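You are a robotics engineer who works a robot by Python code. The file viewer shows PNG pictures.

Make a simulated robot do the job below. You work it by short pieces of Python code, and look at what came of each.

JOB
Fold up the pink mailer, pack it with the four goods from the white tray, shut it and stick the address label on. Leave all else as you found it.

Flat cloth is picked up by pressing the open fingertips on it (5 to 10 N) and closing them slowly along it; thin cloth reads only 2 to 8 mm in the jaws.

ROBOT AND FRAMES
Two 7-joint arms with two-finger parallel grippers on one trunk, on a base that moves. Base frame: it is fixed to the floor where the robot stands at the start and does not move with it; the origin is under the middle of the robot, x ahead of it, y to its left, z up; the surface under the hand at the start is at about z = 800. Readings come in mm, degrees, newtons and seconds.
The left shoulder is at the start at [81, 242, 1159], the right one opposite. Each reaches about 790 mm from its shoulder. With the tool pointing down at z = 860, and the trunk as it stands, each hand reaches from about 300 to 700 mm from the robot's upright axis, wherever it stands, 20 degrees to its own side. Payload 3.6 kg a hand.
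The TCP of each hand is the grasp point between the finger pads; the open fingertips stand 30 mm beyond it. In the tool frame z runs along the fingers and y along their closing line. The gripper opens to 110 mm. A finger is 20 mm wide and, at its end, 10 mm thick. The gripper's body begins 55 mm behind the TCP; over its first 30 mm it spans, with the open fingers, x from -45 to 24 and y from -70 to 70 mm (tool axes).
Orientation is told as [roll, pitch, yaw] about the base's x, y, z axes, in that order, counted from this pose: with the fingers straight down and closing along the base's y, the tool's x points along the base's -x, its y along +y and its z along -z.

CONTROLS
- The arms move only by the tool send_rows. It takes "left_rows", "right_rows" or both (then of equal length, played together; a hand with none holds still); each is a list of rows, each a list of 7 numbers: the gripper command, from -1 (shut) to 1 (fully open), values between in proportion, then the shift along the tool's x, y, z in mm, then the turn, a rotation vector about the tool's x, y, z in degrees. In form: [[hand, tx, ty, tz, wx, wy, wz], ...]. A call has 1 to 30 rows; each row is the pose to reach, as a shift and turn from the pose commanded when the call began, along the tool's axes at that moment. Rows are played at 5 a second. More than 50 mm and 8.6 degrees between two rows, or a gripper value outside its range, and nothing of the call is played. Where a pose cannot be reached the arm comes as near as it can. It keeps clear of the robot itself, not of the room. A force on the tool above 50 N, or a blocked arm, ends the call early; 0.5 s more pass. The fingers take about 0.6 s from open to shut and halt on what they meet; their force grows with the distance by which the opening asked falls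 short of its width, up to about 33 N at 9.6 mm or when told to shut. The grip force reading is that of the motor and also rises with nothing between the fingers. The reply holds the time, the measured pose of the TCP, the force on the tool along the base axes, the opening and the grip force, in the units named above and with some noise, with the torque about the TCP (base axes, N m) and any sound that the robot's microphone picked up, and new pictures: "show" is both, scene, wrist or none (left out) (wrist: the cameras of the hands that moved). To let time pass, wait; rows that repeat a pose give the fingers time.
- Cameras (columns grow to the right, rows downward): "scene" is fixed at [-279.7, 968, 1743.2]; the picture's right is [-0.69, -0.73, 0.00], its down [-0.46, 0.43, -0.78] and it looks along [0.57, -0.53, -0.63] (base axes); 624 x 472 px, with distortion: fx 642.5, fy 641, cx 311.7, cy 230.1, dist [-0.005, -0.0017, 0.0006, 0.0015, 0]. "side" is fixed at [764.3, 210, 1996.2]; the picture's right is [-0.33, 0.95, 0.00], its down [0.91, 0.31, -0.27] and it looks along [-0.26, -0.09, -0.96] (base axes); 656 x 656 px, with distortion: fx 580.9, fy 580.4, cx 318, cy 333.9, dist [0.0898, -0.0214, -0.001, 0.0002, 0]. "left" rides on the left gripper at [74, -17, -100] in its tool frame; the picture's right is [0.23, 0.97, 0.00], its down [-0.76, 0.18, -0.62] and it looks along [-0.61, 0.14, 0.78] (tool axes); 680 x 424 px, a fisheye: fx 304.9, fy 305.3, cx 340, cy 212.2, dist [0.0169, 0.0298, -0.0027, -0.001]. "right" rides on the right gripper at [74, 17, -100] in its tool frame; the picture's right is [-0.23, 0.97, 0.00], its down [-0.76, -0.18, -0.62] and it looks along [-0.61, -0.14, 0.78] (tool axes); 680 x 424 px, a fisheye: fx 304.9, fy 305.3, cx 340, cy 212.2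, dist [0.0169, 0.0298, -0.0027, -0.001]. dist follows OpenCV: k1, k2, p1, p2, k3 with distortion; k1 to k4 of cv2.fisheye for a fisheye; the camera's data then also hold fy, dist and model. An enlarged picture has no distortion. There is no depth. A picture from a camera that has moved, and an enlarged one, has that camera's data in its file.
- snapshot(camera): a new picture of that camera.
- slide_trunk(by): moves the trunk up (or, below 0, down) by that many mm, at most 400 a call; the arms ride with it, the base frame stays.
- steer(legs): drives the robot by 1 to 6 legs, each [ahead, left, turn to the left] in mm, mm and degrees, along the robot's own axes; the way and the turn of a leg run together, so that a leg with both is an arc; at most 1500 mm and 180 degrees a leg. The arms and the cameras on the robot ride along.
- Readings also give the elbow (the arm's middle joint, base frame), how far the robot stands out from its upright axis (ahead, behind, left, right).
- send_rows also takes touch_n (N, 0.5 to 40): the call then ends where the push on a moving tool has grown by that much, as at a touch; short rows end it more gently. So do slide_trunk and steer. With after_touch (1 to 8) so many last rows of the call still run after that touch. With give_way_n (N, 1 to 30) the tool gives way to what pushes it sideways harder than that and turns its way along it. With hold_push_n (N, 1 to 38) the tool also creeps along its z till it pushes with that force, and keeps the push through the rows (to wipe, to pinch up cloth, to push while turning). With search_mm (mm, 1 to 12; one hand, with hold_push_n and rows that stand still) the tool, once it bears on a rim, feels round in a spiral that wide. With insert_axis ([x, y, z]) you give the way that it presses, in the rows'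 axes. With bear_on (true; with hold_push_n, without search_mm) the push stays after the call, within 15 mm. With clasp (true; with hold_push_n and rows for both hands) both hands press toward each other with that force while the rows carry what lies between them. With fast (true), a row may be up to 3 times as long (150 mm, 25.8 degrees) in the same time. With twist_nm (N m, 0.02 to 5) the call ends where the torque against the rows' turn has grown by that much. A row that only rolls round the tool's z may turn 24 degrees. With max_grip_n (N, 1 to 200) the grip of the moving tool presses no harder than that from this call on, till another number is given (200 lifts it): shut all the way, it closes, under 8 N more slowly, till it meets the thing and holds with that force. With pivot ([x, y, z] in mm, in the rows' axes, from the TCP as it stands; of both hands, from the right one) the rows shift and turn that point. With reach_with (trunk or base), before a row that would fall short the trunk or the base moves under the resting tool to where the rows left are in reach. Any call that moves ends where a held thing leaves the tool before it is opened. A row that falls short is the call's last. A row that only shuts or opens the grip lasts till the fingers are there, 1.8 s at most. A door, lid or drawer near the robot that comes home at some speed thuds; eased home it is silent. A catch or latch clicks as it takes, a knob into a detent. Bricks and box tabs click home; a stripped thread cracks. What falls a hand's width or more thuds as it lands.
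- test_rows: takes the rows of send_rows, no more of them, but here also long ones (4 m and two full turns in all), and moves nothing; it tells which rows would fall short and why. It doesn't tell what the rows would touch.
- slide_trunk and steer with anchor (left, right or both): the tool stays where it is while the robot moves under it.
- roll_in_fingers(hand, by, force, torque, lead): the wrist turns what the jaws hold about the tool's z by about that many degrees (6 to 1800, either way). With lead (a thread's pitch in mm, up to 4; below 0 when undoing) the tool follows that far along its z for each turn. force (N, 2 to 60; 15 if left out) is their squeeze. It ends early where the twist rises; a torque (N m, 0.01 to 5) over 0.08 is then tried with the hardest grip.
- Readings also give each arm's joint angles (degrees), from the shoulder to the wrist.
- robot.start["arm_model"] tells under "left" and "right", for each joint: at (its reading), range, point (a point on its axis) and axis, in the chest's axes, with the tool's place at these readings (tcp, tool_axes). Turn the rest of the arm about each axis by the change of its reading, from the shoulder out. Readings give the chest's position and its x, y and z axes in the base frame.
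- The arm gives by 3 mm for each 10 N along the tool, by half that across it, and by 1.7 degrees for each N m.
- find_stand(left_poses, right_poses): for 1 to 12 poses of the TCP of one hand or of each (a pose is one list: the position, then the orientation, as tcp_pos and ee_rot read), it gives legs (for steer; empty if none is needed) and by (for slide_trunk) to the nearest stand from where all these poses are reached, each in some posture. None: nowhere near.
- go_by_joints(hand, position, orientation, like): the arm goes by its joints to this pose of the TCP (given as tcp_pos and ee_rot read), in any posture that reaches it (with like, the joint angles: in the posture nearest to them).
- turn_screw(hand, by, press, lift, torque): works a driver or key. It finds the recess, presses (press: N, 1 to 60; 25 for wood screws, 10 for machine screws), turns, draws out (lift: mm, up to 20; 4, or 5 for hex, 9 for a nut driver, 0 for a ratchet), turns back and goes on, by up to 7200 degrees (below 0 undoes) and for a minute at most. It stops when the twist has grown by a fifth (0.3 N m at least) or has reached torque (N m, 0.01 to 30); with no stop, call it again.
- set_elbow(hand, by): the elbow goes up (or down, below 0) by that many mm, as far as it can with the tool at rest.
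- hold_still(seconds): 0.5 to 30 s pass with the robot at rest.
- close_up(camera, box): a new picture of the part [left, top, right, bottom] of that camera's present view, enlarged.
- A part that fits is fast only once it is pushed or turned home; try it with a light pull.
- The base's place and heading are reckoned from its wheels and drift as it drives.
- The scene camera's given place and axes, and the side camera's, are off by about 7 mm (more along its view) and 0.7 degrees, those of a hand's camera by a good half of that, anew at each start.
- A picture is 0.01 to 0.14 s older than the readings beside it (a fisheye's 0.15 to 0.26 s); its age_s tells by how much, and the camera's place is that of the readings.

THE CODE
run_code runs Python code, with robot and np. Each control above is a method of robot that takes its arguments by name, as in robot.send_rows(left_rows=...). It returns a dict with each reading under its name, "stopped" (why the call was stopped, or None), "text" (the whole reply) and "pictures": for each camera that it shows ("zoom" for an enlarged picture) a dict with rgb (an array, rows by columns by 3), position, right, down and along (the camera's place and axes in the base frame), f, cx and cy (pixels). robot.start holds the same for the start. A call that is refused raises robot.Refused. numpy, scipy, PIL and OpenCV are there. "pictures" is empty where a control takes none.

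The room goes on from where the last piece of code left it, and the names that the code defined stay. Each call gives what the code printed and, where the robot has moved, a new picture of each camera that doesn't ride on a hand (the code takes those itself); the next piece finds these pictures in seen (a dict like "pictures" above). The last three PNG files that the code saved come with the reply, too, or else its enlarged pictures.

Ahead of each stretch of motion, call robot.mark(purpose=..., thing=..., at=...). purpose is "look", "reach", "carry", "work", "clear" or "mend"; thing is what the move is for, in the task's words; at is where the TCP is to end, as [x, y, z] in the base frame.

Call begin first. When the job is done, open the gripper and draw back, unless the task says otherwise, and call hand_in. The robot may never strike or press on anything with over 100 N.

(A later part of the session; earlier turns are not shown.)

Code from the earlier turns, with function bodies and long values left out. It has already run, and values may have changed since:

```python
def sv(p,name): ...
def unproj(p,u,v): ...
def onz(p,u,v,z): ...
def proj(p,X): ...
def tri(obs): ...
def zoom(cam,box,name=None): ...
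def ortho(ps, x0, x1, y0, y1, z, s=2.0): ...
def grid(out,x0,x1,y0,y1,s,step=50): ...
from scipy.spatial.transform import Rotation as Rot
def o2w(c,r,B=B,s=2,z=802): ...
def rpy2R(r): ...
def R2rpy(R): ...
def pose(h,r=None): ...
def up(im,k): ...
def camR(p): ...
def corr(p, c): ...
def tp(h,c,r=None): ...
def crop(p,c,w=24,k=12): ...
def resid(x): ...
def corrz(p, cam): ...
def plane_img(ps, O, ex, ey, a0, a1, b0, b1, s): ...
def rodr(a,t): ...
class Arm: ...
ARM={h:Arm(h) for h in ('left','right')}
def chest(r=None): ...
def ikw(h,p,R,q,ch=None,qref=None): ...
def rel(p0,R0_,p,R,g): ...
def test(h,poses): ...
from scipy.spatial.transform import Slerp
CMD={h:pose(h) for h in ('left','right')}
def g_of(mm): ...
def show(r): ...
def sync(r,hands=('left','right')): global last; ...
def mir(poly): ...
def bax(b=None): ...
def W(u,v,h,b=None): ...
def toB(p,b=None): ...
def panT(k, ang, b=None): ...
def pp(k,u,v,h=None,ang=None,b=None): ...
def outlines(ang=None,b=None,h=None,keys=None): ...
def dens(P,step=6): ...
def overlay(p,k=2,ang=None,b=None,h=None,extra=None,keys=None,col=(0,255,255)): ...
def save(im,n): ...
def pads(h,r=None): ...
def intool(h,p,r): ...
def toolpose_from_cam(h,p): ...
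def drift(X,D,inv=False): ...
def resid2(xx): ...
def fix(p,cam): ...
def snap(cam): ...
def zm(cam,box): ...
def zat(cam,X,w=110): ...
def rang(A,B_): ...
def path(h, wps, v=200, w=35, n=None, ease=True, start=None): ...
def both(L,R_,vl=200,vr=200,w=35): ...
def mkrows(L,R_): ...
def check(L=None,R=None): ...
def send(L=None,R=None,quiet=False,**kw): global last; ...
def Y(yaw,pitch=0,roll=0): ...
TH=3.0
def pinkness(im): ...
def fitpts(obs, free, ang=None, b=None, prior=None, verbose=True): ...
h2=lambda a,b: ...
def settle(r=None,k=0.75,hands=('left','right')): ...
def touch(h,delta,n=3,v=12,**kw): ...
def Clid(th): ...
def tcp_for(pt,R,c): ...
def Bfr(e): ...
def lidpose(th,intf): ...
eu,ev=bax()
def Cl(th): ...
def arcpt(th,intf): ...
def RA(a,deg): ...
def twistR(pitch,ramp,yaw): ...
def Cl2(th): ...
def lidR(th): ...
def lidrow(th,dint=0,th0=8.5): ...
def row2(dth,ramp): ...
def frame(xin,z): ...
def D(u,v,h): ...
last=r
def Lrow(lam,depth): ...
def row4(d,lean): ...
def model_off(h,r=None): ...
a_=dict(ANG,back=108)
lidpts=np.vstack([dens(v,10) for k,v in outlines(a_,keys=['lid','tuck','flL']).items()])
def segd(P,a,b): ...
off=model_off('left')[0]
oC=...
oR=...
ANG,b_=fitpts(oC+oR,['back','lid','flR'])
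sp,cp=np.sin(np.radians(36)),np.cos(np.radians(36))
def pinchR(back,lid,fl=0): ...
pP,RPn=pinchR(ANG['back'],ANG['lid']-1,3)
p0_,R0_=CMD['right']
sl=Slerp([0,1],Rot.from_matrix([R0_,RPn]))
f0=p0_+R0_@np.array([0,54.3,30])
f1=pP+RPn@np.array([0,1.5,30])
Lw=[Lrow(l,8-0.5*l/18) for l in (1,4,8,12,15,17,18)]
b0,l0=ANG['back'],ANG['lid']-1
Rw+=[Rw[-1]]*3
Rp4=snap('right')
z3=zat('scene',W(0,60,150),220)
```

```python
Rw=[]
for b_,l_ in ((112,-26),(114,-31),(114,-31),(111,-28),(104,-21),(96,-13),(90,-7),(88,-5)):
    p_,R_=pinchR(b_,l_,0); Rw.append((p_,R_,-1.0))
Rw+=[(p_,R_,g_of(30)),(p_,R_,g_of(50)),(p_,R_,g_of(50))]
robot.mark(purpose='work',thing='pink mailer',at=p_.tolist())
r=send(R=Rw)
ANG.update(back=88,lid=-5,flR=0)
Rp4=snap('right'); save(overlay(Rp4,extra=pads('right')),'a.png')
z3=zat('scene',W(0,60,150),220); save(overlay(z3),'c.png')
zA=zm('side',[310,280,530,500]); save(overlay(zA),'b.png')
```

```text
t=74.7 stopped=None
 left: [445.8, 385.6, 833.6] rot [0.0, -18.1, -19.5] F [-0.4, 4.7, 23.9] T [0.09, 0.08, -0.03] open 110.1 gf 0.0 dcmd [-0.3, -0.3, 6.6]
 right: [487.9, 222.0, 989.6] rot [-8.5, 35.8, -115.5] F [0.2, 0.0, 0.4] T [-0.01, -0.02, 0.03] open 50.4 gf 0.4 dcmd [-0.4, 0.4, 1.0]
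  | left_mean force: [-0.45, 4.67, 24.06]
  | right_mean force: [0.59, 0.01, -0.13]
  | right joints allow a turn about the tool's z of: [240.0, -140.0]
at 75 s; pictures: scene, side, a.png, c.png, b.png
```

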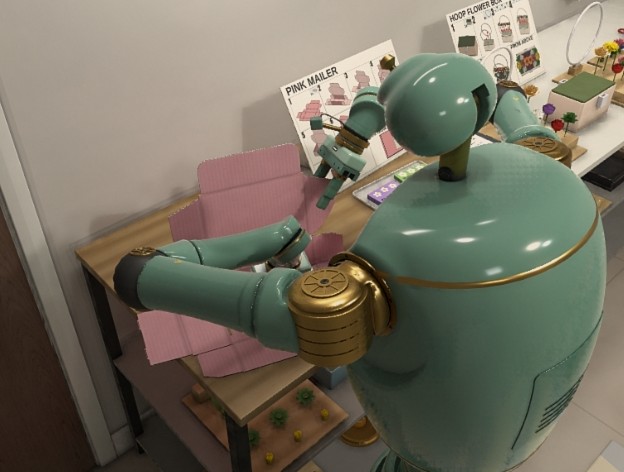

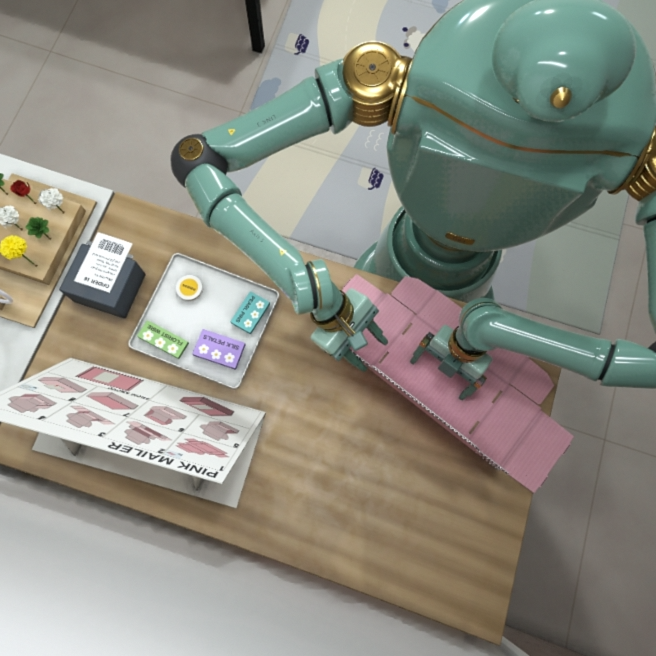

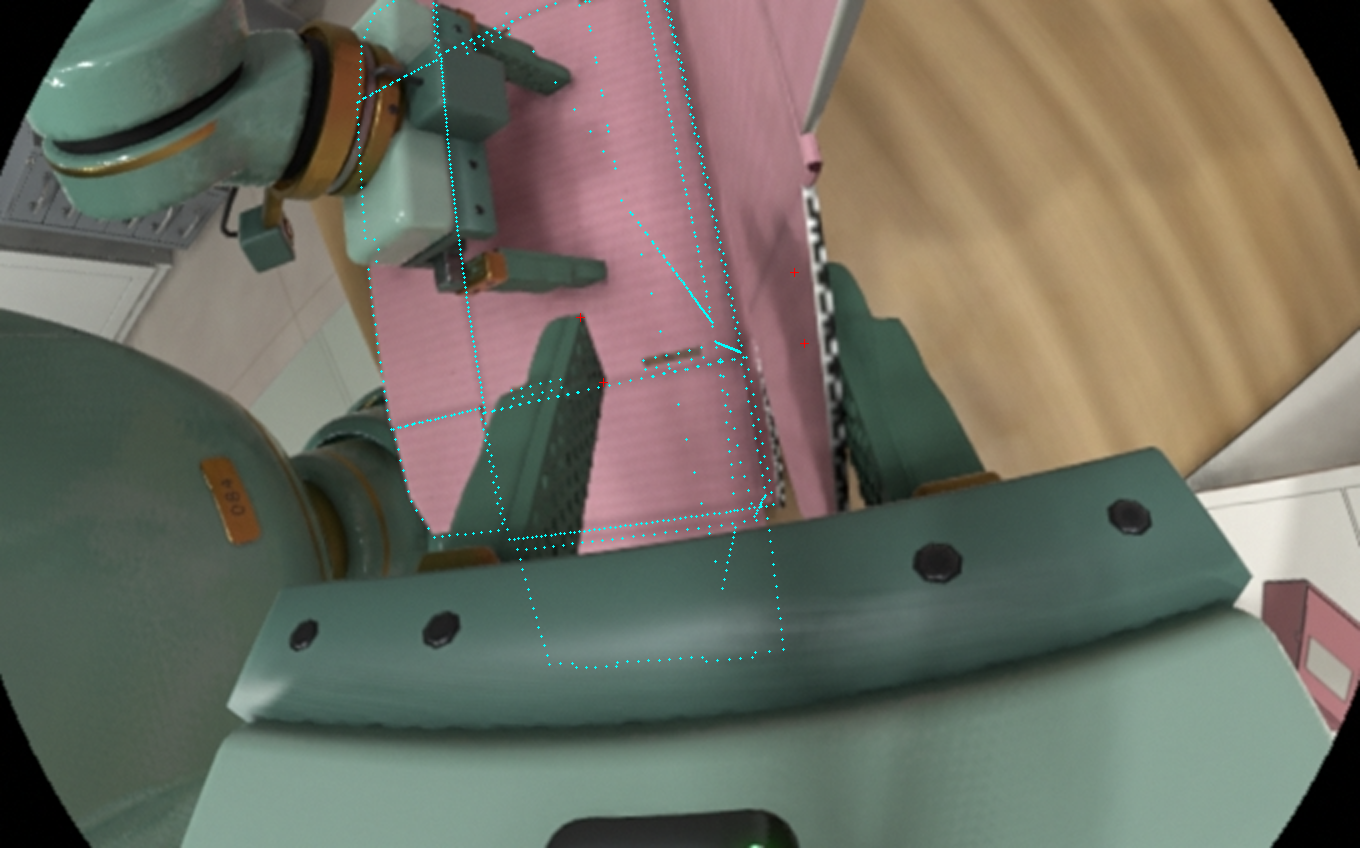

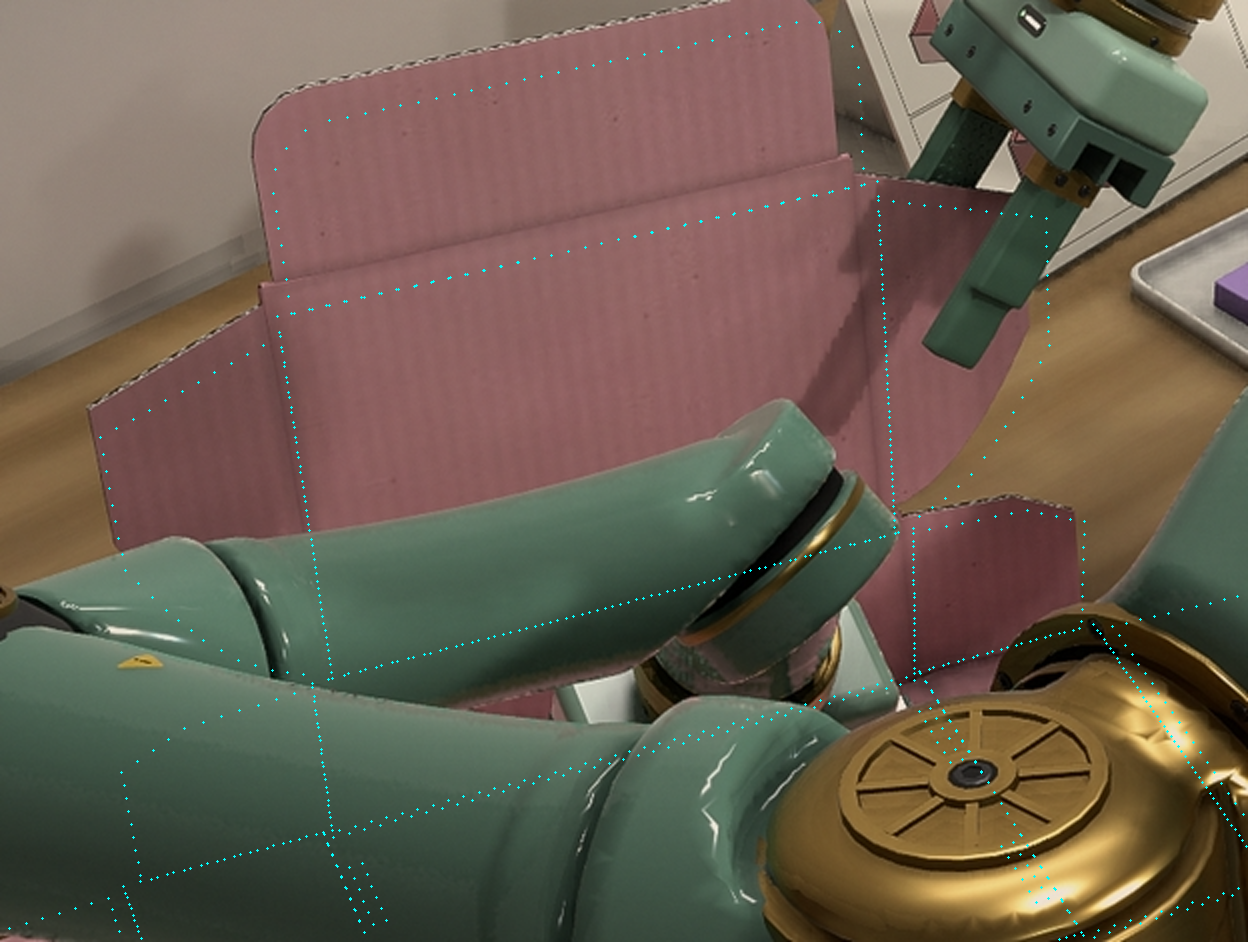

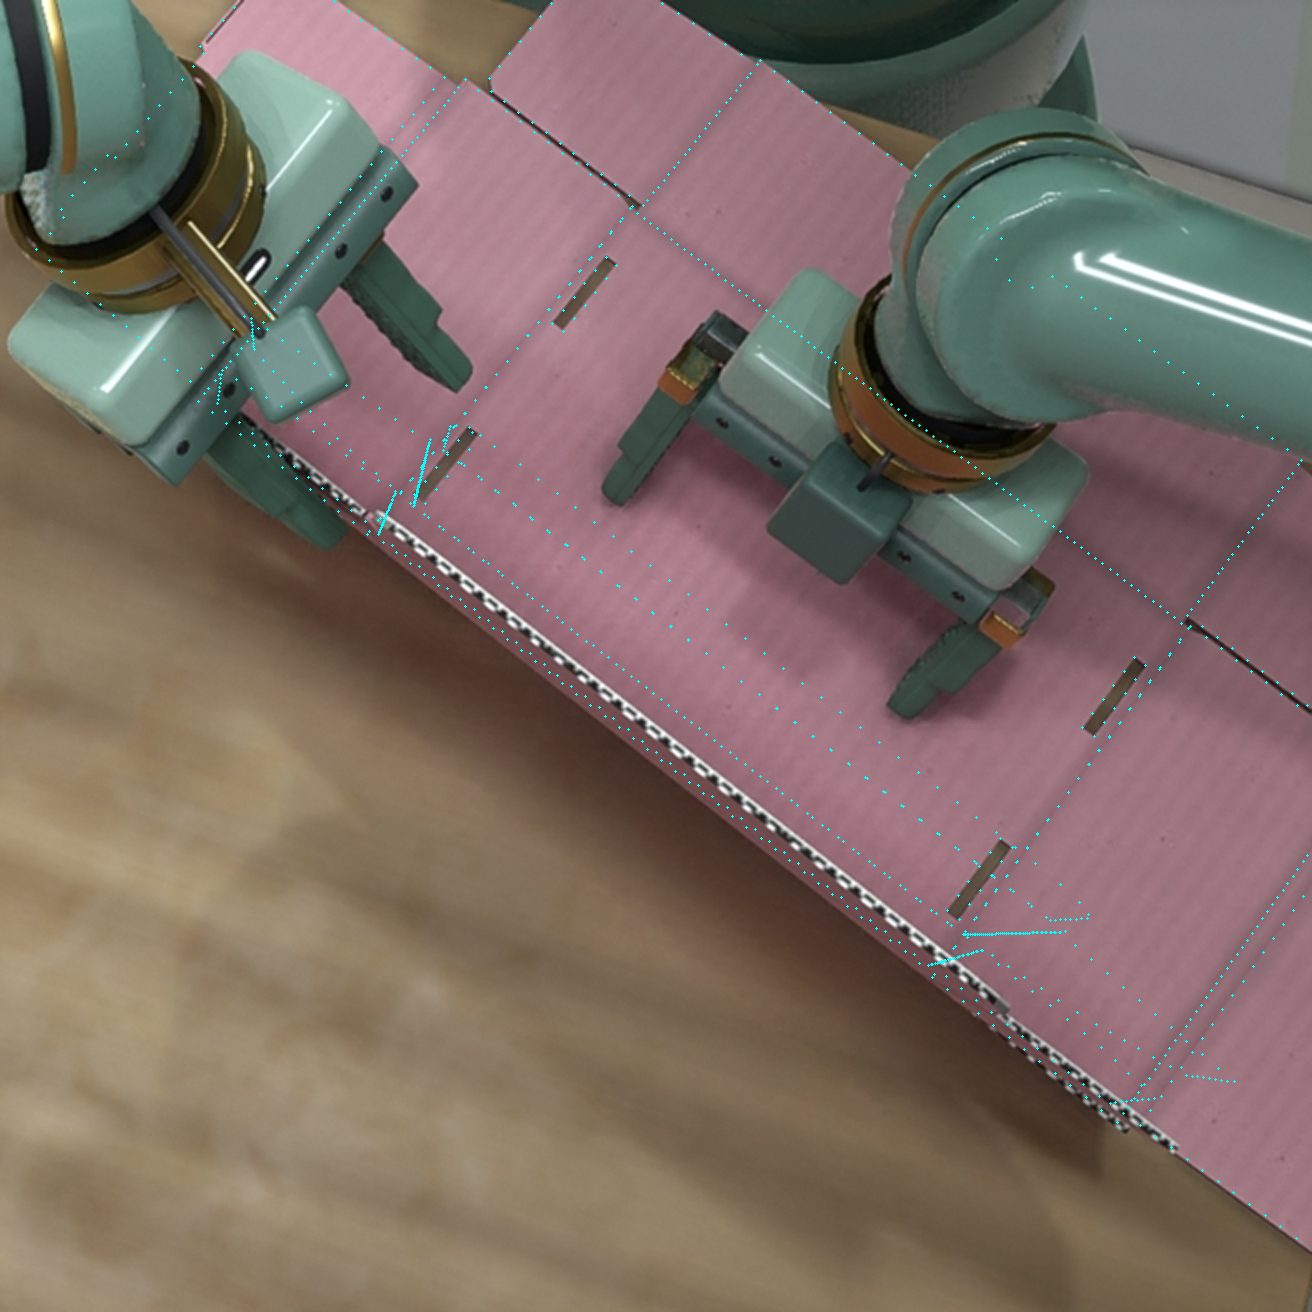

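```python
oC=[(z3,h2(89,410),'flL',(175.5,271,3)),(z3,h2(850,157),'lid',(-110,301.5,3)),(z3,h2(260,286),'lid',(110,301.5,3)),(z3,h2(1076,511),'ebR',(-189.5,133.2,3)),(z3,h2(1013,499),'ebR',(-165,146,3))]
oS=[(zA,h2(1176,1148),'flL',(175.5,271,1.5)),(zA,h2(1128,1129),'ebL',(189.5,133.2,1.5)),(zA,h2(980,880),'base',(113.9,40.3,3)),(zA,h2(585,293),'base',(-113.9,-40.3,3))]
a_,b_=fitpts(oC+oS,['back','lid'])
r=send(R=[(p_,R_,1.0)]*4)
z3=zat('scene',W(0,80,150),220); zA=zm('side',[310,300,530,520])
ANG.update(back=74,lid=-4)
save(overlay(z3),'c.png'); save(overlay(zA),'b.png')
```

```text
{'back': 77.6, 'lid': 1.3} res mm [1.1 1.3 0.1 1.6 2.1 2.1 1.3 0.6 0.4]
t=76.1 stopped=None
 left: [445.8, 385.6, 833.6] rot [0.0, -18.0, -19.5] F [-0.8, 4.5, 23.3] T [0.06, 0.11, -0.05] open 110.1 gf 0.0 dcmd [-0.3, -0.3, 6.6]
 right: [488.3, 221.6, 989.4] rot [-8.6, 35.8, -115.5] F [0.3, -0.2, -0.7] T [-0.01, 0.0, 0.02] open 110.0 gf 0.7 dcmd [0.0, 0.0, 0.8]
  | left_mean force: [-0.9, 4.91, 24.17]
  | right_mean force: [0.47, -0.23, -0.13]
  | right joints allow a turn about the tool's z of: [240.0, -140.0]
at 76 s; pictures: scene, side, c.png, b.png
```

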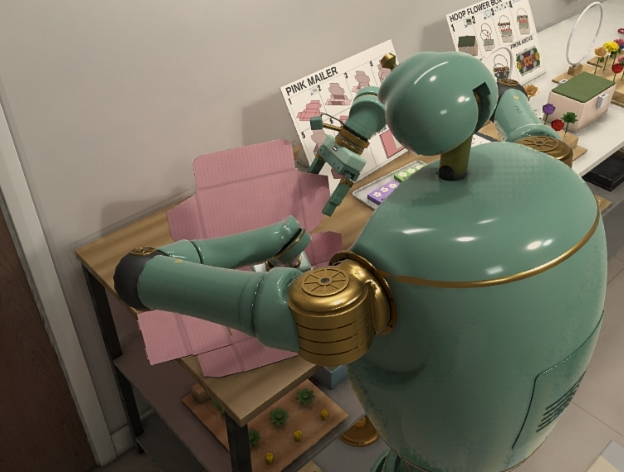

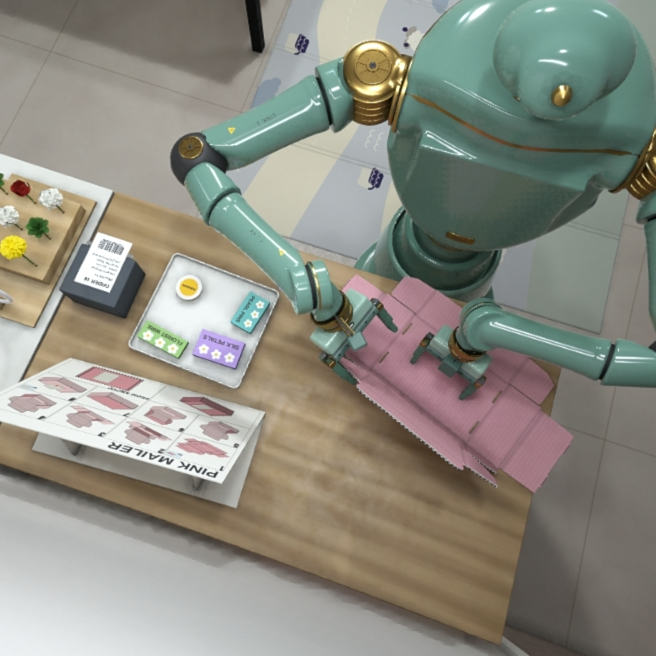

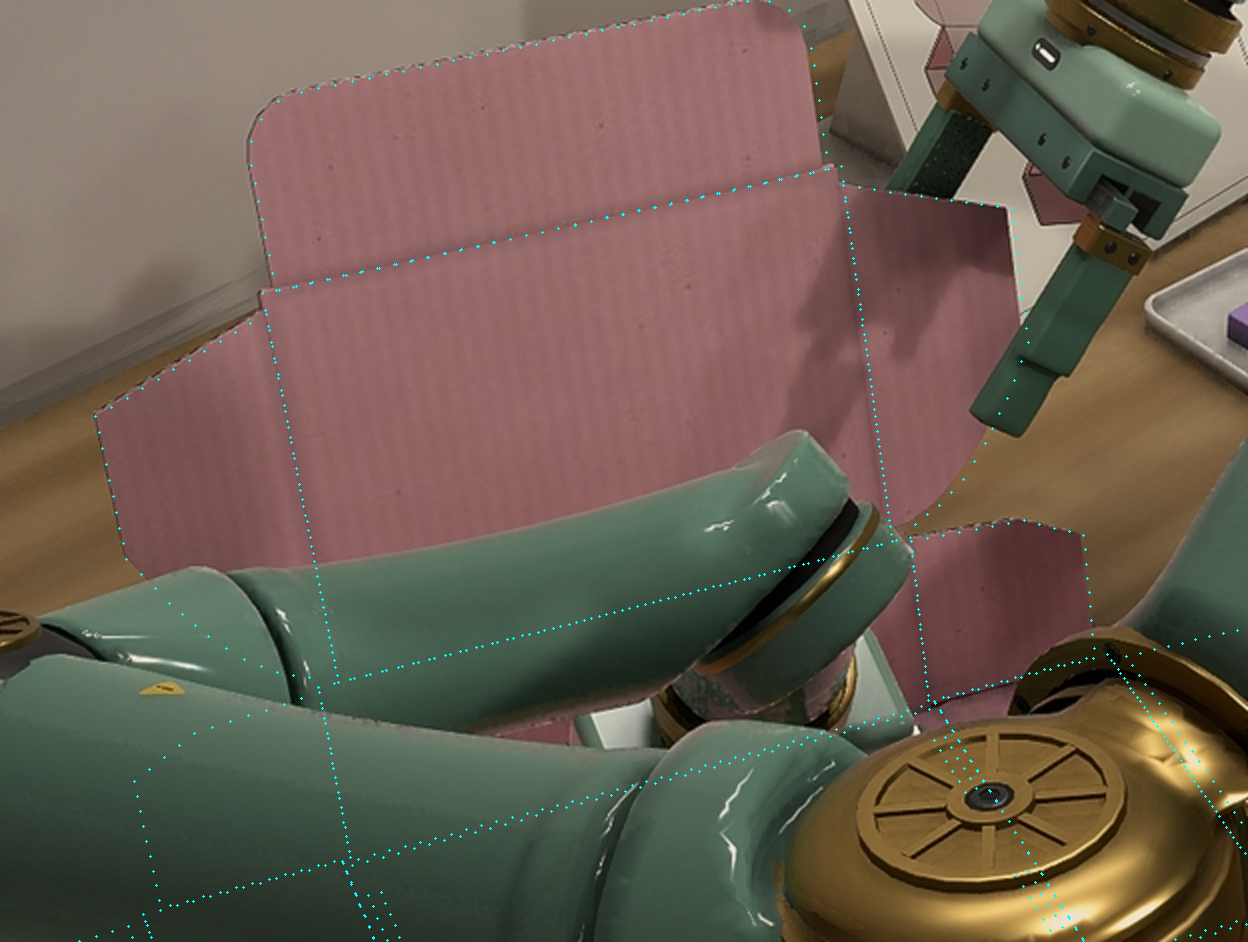

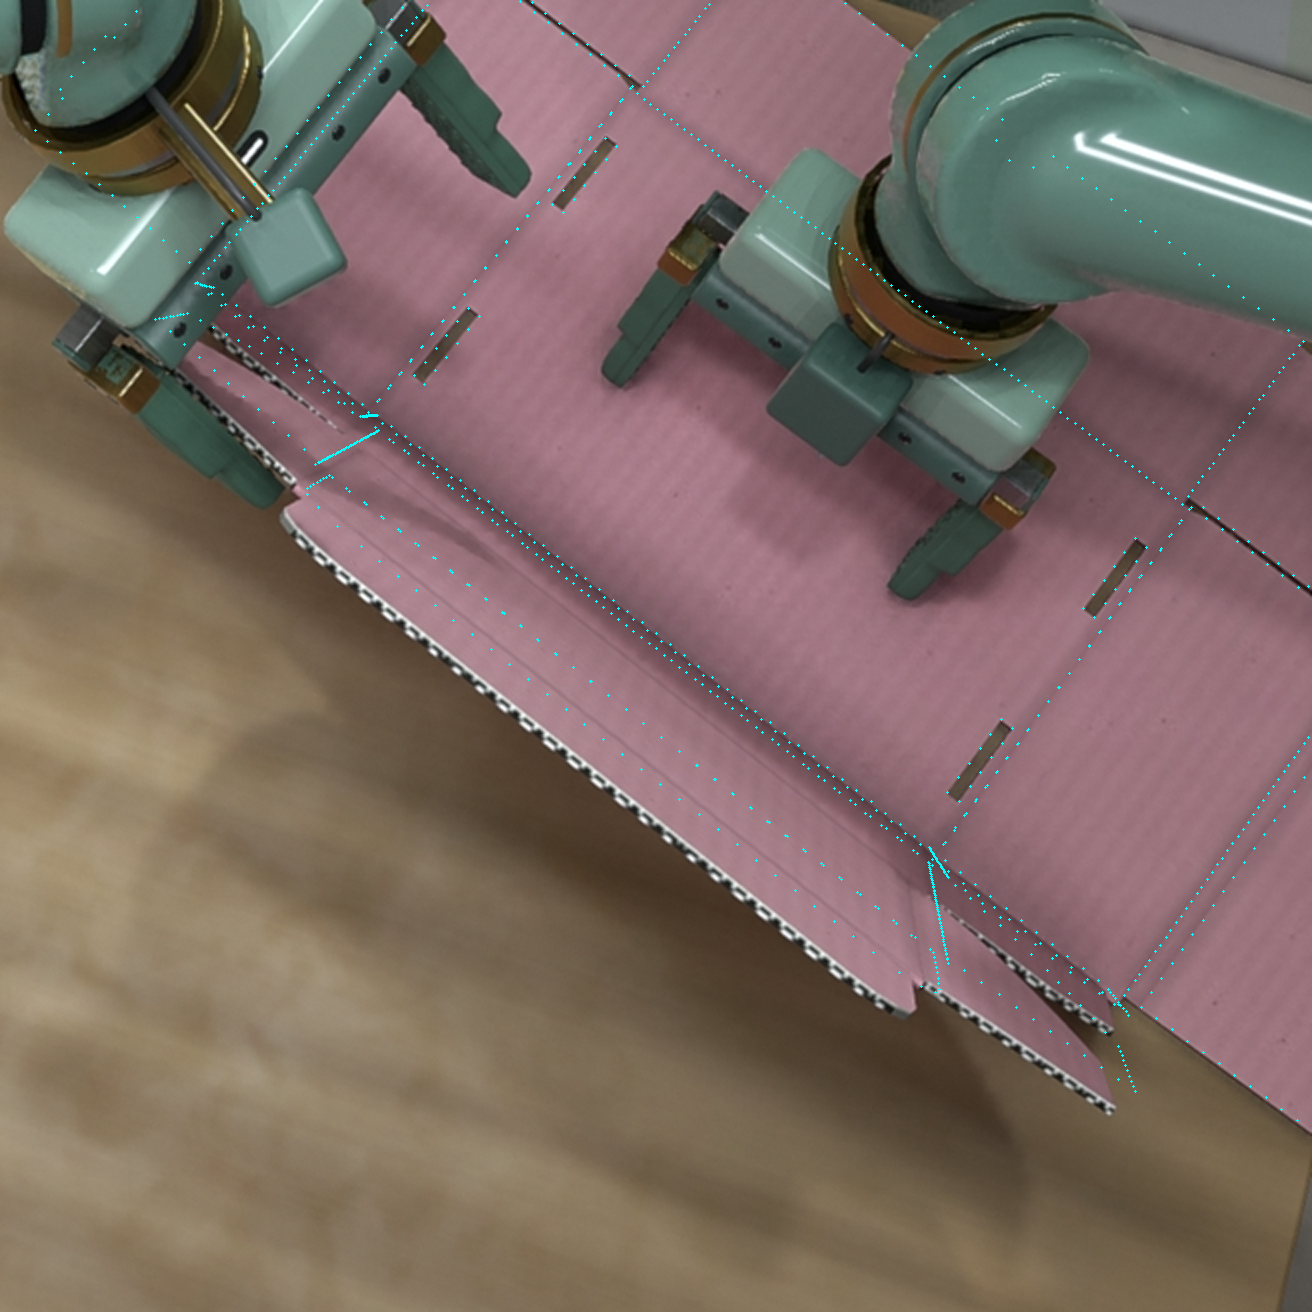

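```python
oC=[(z3,h2(96,413),'flL',(175.5,271,3)),(z3,h2(833,165),'lid',(-110,301.5,3)),(z3,h2(260,290),'lid',(110,301.5,3)),(z3,h2(1083,535),'ebR',(-189.5,133.2,3)),(z3,h2(1022,520),'ebR',(-165,146,3)),(z3,h2(1005,209),'flR',(-175.5,271,3))]
oS=[(zA,h2(1113,1110),'flL',(175.5,271,1.5)),(zA,h2(1112,1030),'ebL',(189.5,133.2,1.5)),(zA,h2(980,761),'base',(113.9,40.3,3)),(zA,h2(585,174),'base',(-113.9,-40.3,3))]
ANG,b_=fitpts(oC+oS,['back','lid','flR'])
r=robot.hold_still(seconds=3); print([l for l in r['text'].split('\n') if 'force' in l or 'torque' in l]); last=r
Rp4=snap('right'); save(overlay(Rp4,extra=pads('right')),'a.png')
pR,RR_=pose('right'); Rl,tl=panT('flR',ANG); print(toB((np.array([tp('right',c) for c in ((9.5,55,30),(-9.5,55,30),(9.5,55,-10),(-9.5,55,-10))])-tl)@Rl).round(1))
```

```text
{'back': 70.4, 'lid': -0.9, 'flR': 0.6} res mm [1.2 1.3 0.7 1.7 1.7 1.7 1.8 2.3 0.4 0.3]
['left_ft_force: [-1.2, 4.4, 23.6]', 'left_mean force: [-0.85, 4.71, 24.11]', 'left_ft_torque: [0.07, 0.02, -0.08]', 'left_grasp_force: 0.0', 'right_ft_force: [-0.3, -1.2, 0.0]', 'right_mean force: [0.04, -0.35, -0.48]', 'right_ft_torque: [0.02, -0.01, 0.0]', 'right_grasp_force: 0.5']
[[-1.152e+02  2.529e+02 -7.200e+00]
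 [-1.305e+02  2.420e+02 -1.000e+01]
 [-1.388e+02  2.843e+02  1.000e-01]
 [-1.542e+02  2.734e+02 -2.700e+00]]
at 79 s; pictures: scene, side, a.png
```

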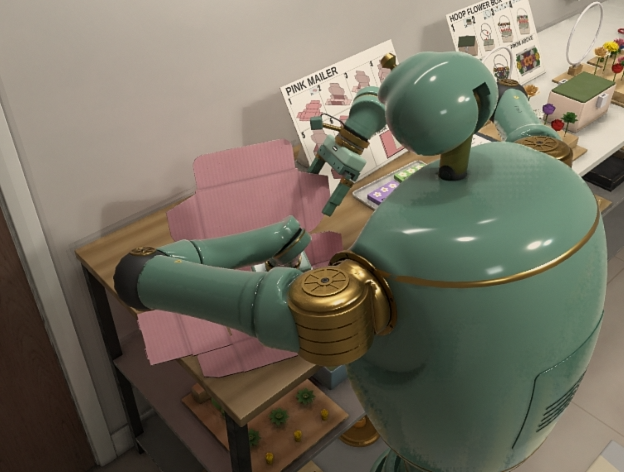

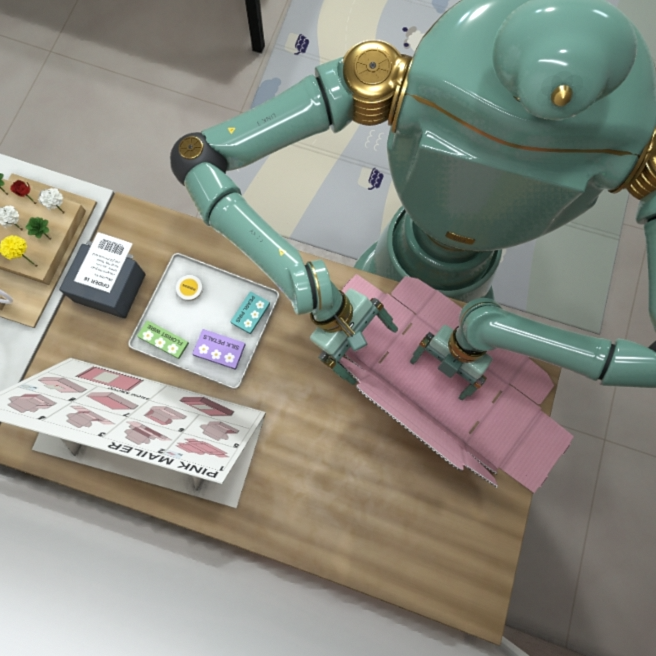

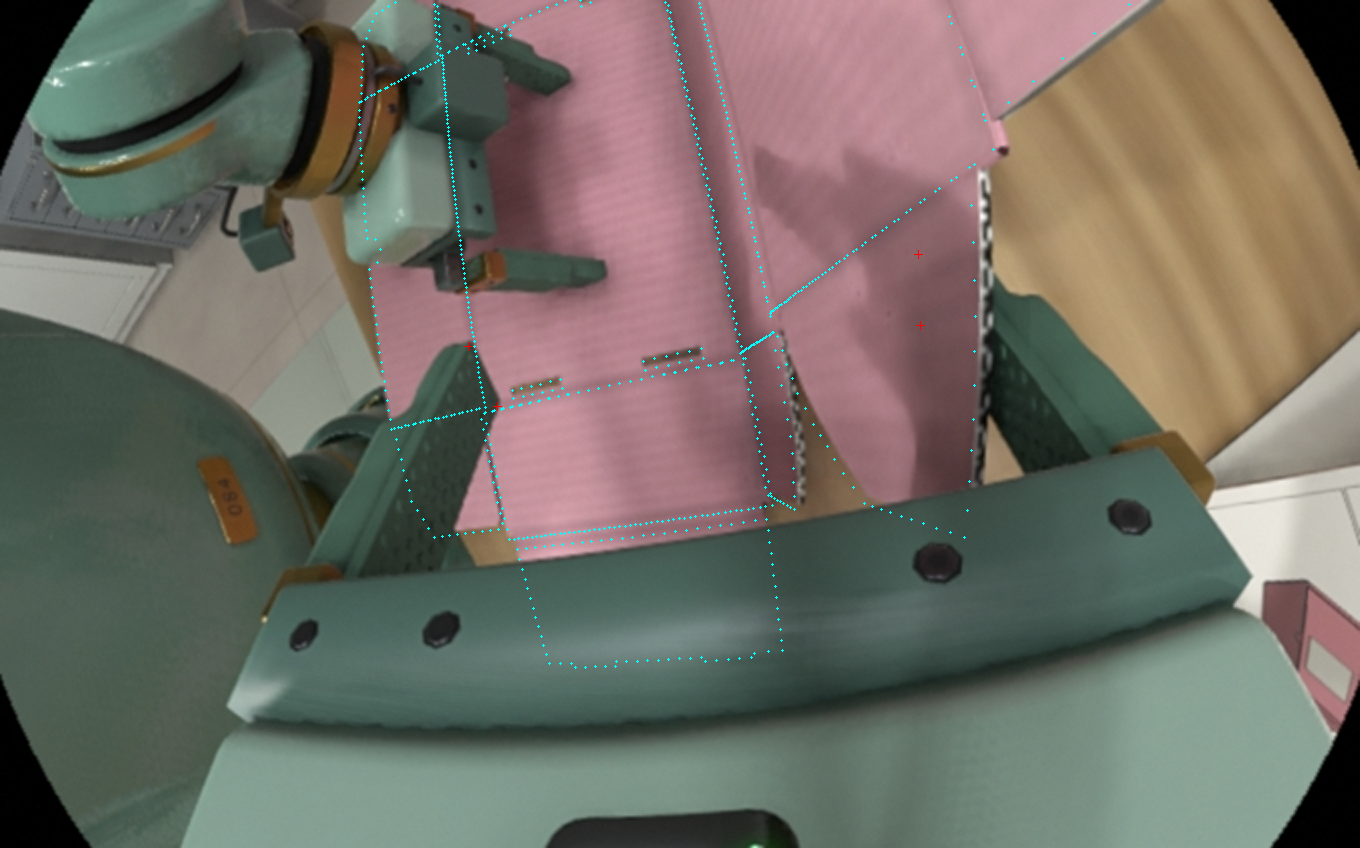

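```python
ANG.update(back=69.5,lid=-1,flR=0)
settle(hands=('right',))
pP,RPn=pinchR(72,0,0)
p0_,R0_=CMD['right']; sl=Slerp([0,1],Rot.from_matrix([R0_,RPn])); f0=p0_+R0_@np.array([0,55,30]); f1=pP+RPn@np.array([0,1.5,30])
Rw=[]
for s,o in ((0.15,95),(0.4,70),(0.65,44),(0.9,20),(1,6)):
    R_=sl(s).as_matrix(); Rw.append((tcp_for(f0+(f1-f0)*s,R_,(0,o/2,30)),R_,g_of(o)))
Rw+=[(pP,RPn,-1.0)]*2
for b_,l_ in ((76,-1),(84,-4),(94,-11),(104,-20),(114,-29),(123,-38),(131,-46),(137,-52),(140,-55)):
    p_,R_=pinchR(b_,l_,0); Rw.append((p_,R_,-1.0))
Rw+=[Rw[-1]]*6
Lw=[Lrow(l,7.5-1.0*(l-18)/10) for l in (18,18,18,18,18,18,19,22,25,27,28)]
print(check(Lw,Rw))
robot.mark(purpose='work',thing='pink mailer',at=Rw[-1][0].tolist())
r=send(Lw,Rw)
ANG.update(back=134,lid=-48,flR=0)
z3=zat('scene',W(0,40,130),220); zA=zm('side',[310,280,530,500])
save(overlay(z3),'c.png'); save(overlay(zA),'b.png')
```

```text
every row is in reach
t=83.6 stopped=None
 left: [440.9, 387.1, 833.9] rot [0.0, -28.1, -19.4] F [5.9, -0.7, 23.1] T [0.16, -0.36, -0.15] open 110.1 gf 0.0 dcmd [-0.0, -0.7, 6.3]
 right: [429.0, 244.6, 965.8] rot [-5.6, 36.0, -113.6] F [1.5, 4.5, 10.7] T [-0.24, -0.03, 0.0] open 2.4 gf 32.8 dcmd [0.7, 0.7, 3.6]
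  | left_mean force: [5.47, -0.67, 23.65]
  | right_mean force: [1.54, 3.99, 11.87]
  | left joints allow a turn about the tool's z of: [100.0, -280.0]
  | right joints allow a turn about the tool's z of: [230.0, -170.0]
at 84 s; pictures: scene, side, c.png, b.png
```

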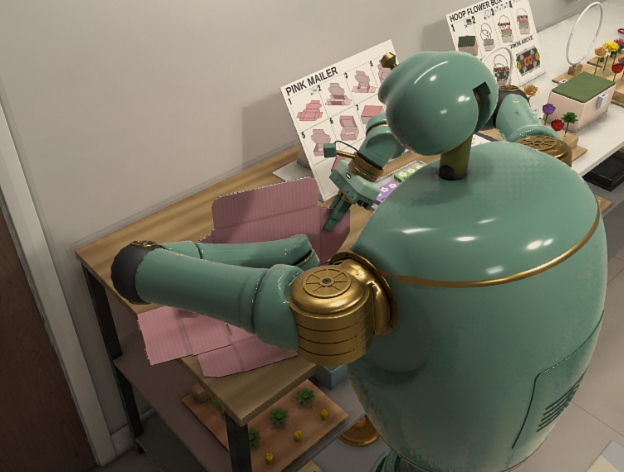

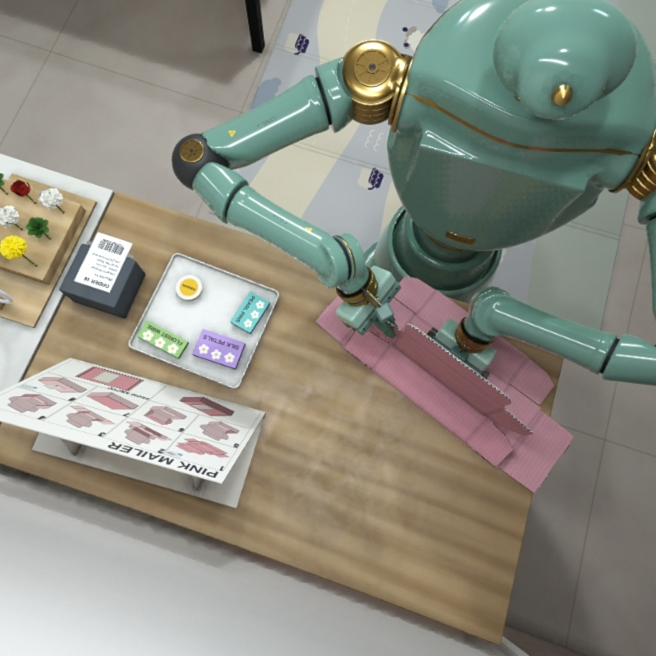

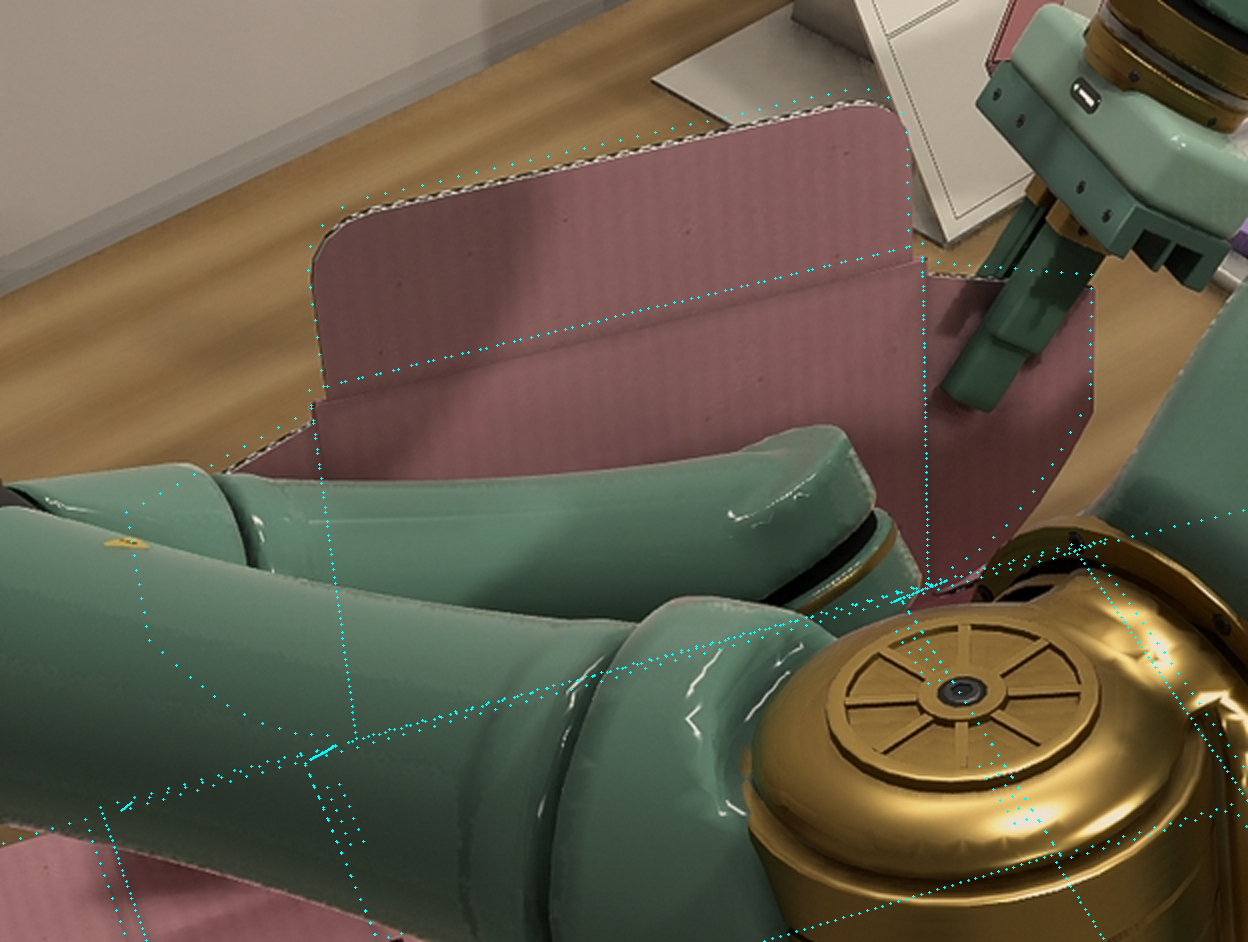

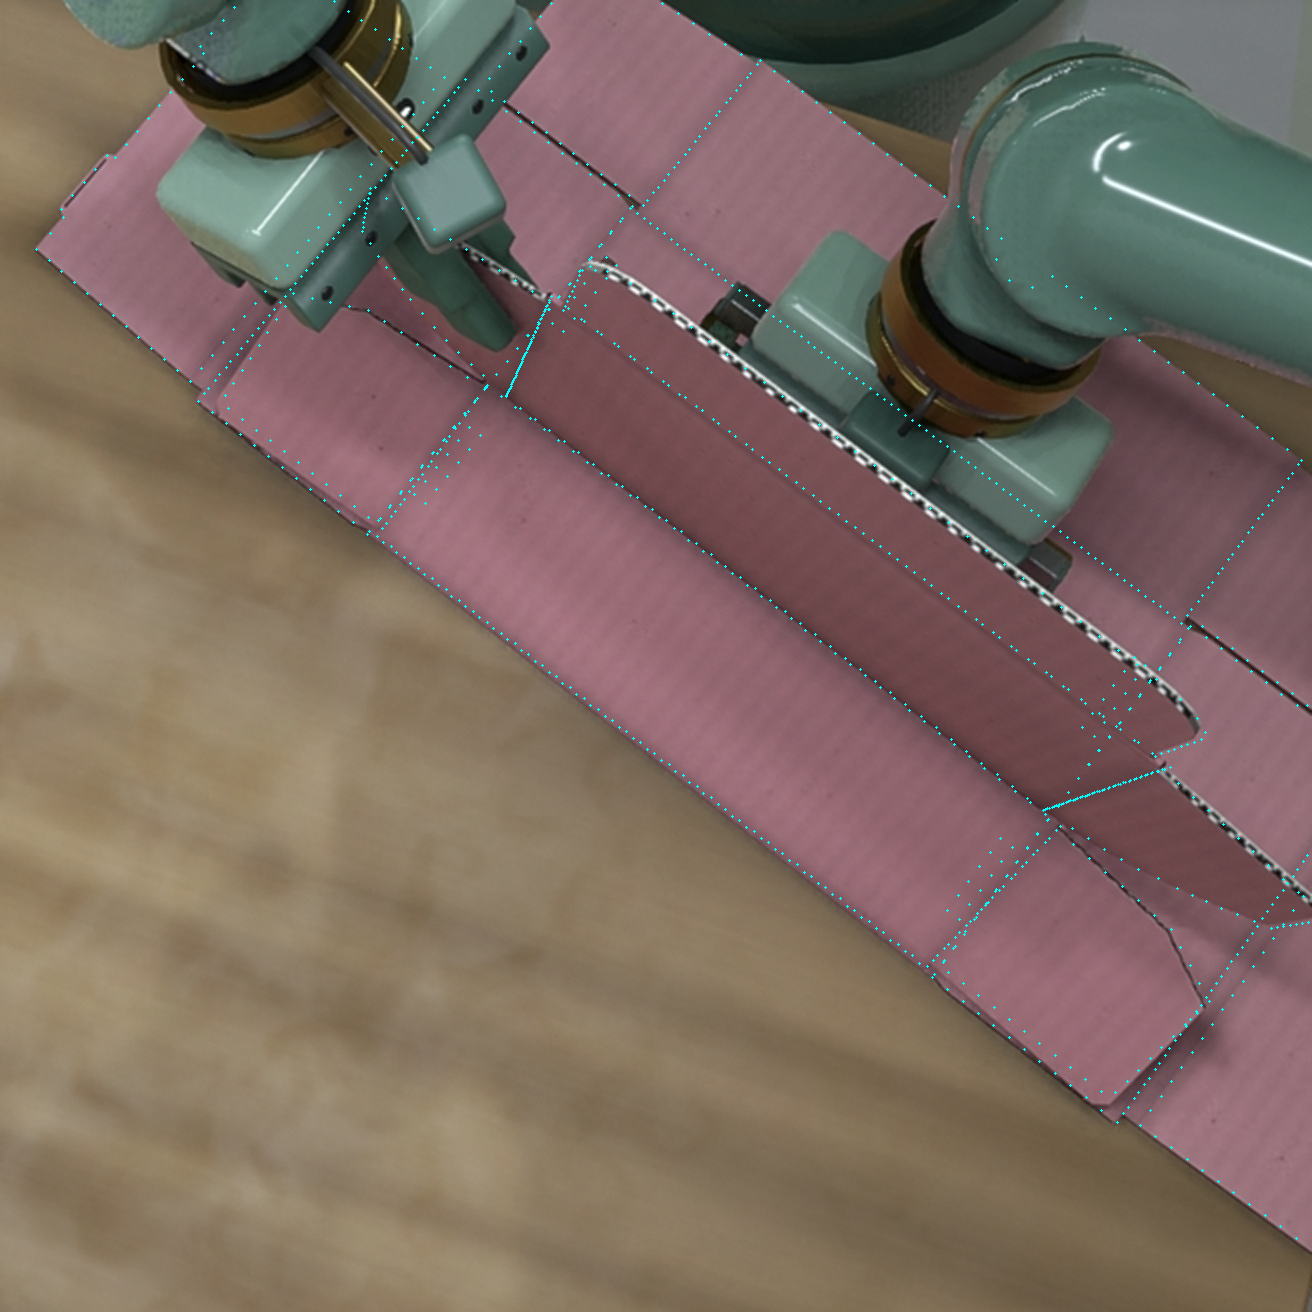

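```python
Rw=[]
for b_,l_ in ((137,-52),(130,-45),(120,-36),(110,-28),(100,-20),(92,-14),(88,-11)):
    p_,R_=pinchR(b_,l_,0); Rw.append((p_,R_,-1.0))
Rw+=[(p_,R_,g_of(40)),(p_,R_,g_of(80)),(p_,R_,1.0),(p_,R_,1.0),(p_,R_,1.0)]
Lw=[Lrow(l,7.5-1.0*(l-18)/10) for l in (28,28,27,24,20,16,12,9,7,6,6,6)]
robot.mark(purpose='work',thing='pink mailer',at=p_.tolist())
r=send(Lw,Rw)
ANG.update(back=88,lid=-11,flR=0)
z3=zat('scene',W(0,80,150),220); zA=zm('side',[310,300,530,520])
save(overlay(z3),'c.png'); save(overlay(zA),'b.png')
Rp4=snap('right'); save(overlay(Rp4,extra=pads('right')),'a.png')
```

```text
t=86.1 stopped=None
 left: [451.6, 382.4, 834.2] rot [0.0, -5.7, -19.4] F [-1.9, 4.0, 28.6] T [0.09, 0.27, -0.02] open 110.1 gf 0.1 dcmd [-0.7, -1.4, 9.1]
 right: [499.3, 217.9, 984.9] rot [-15.9, 35.0, -119.5] F [-0.3, -0.6, 0.0] T [0.02, 0.02, 0.0] open 109.8 gf 0.0 dcmd [0.1, 0.4, -1.6]
  | left_mean force: [-2.74, 3.38, 28.12]
  | right_mean force: [-0.07, -0.41, 0.04]
  | left joints allow a turn about the tool's z of: [50.0, -330.0]
  | right joints allow a turn about the tool's z of: [210.0, -130.0]
at 86 s; pictures: scene, side, c.png, b.png, a.png
```

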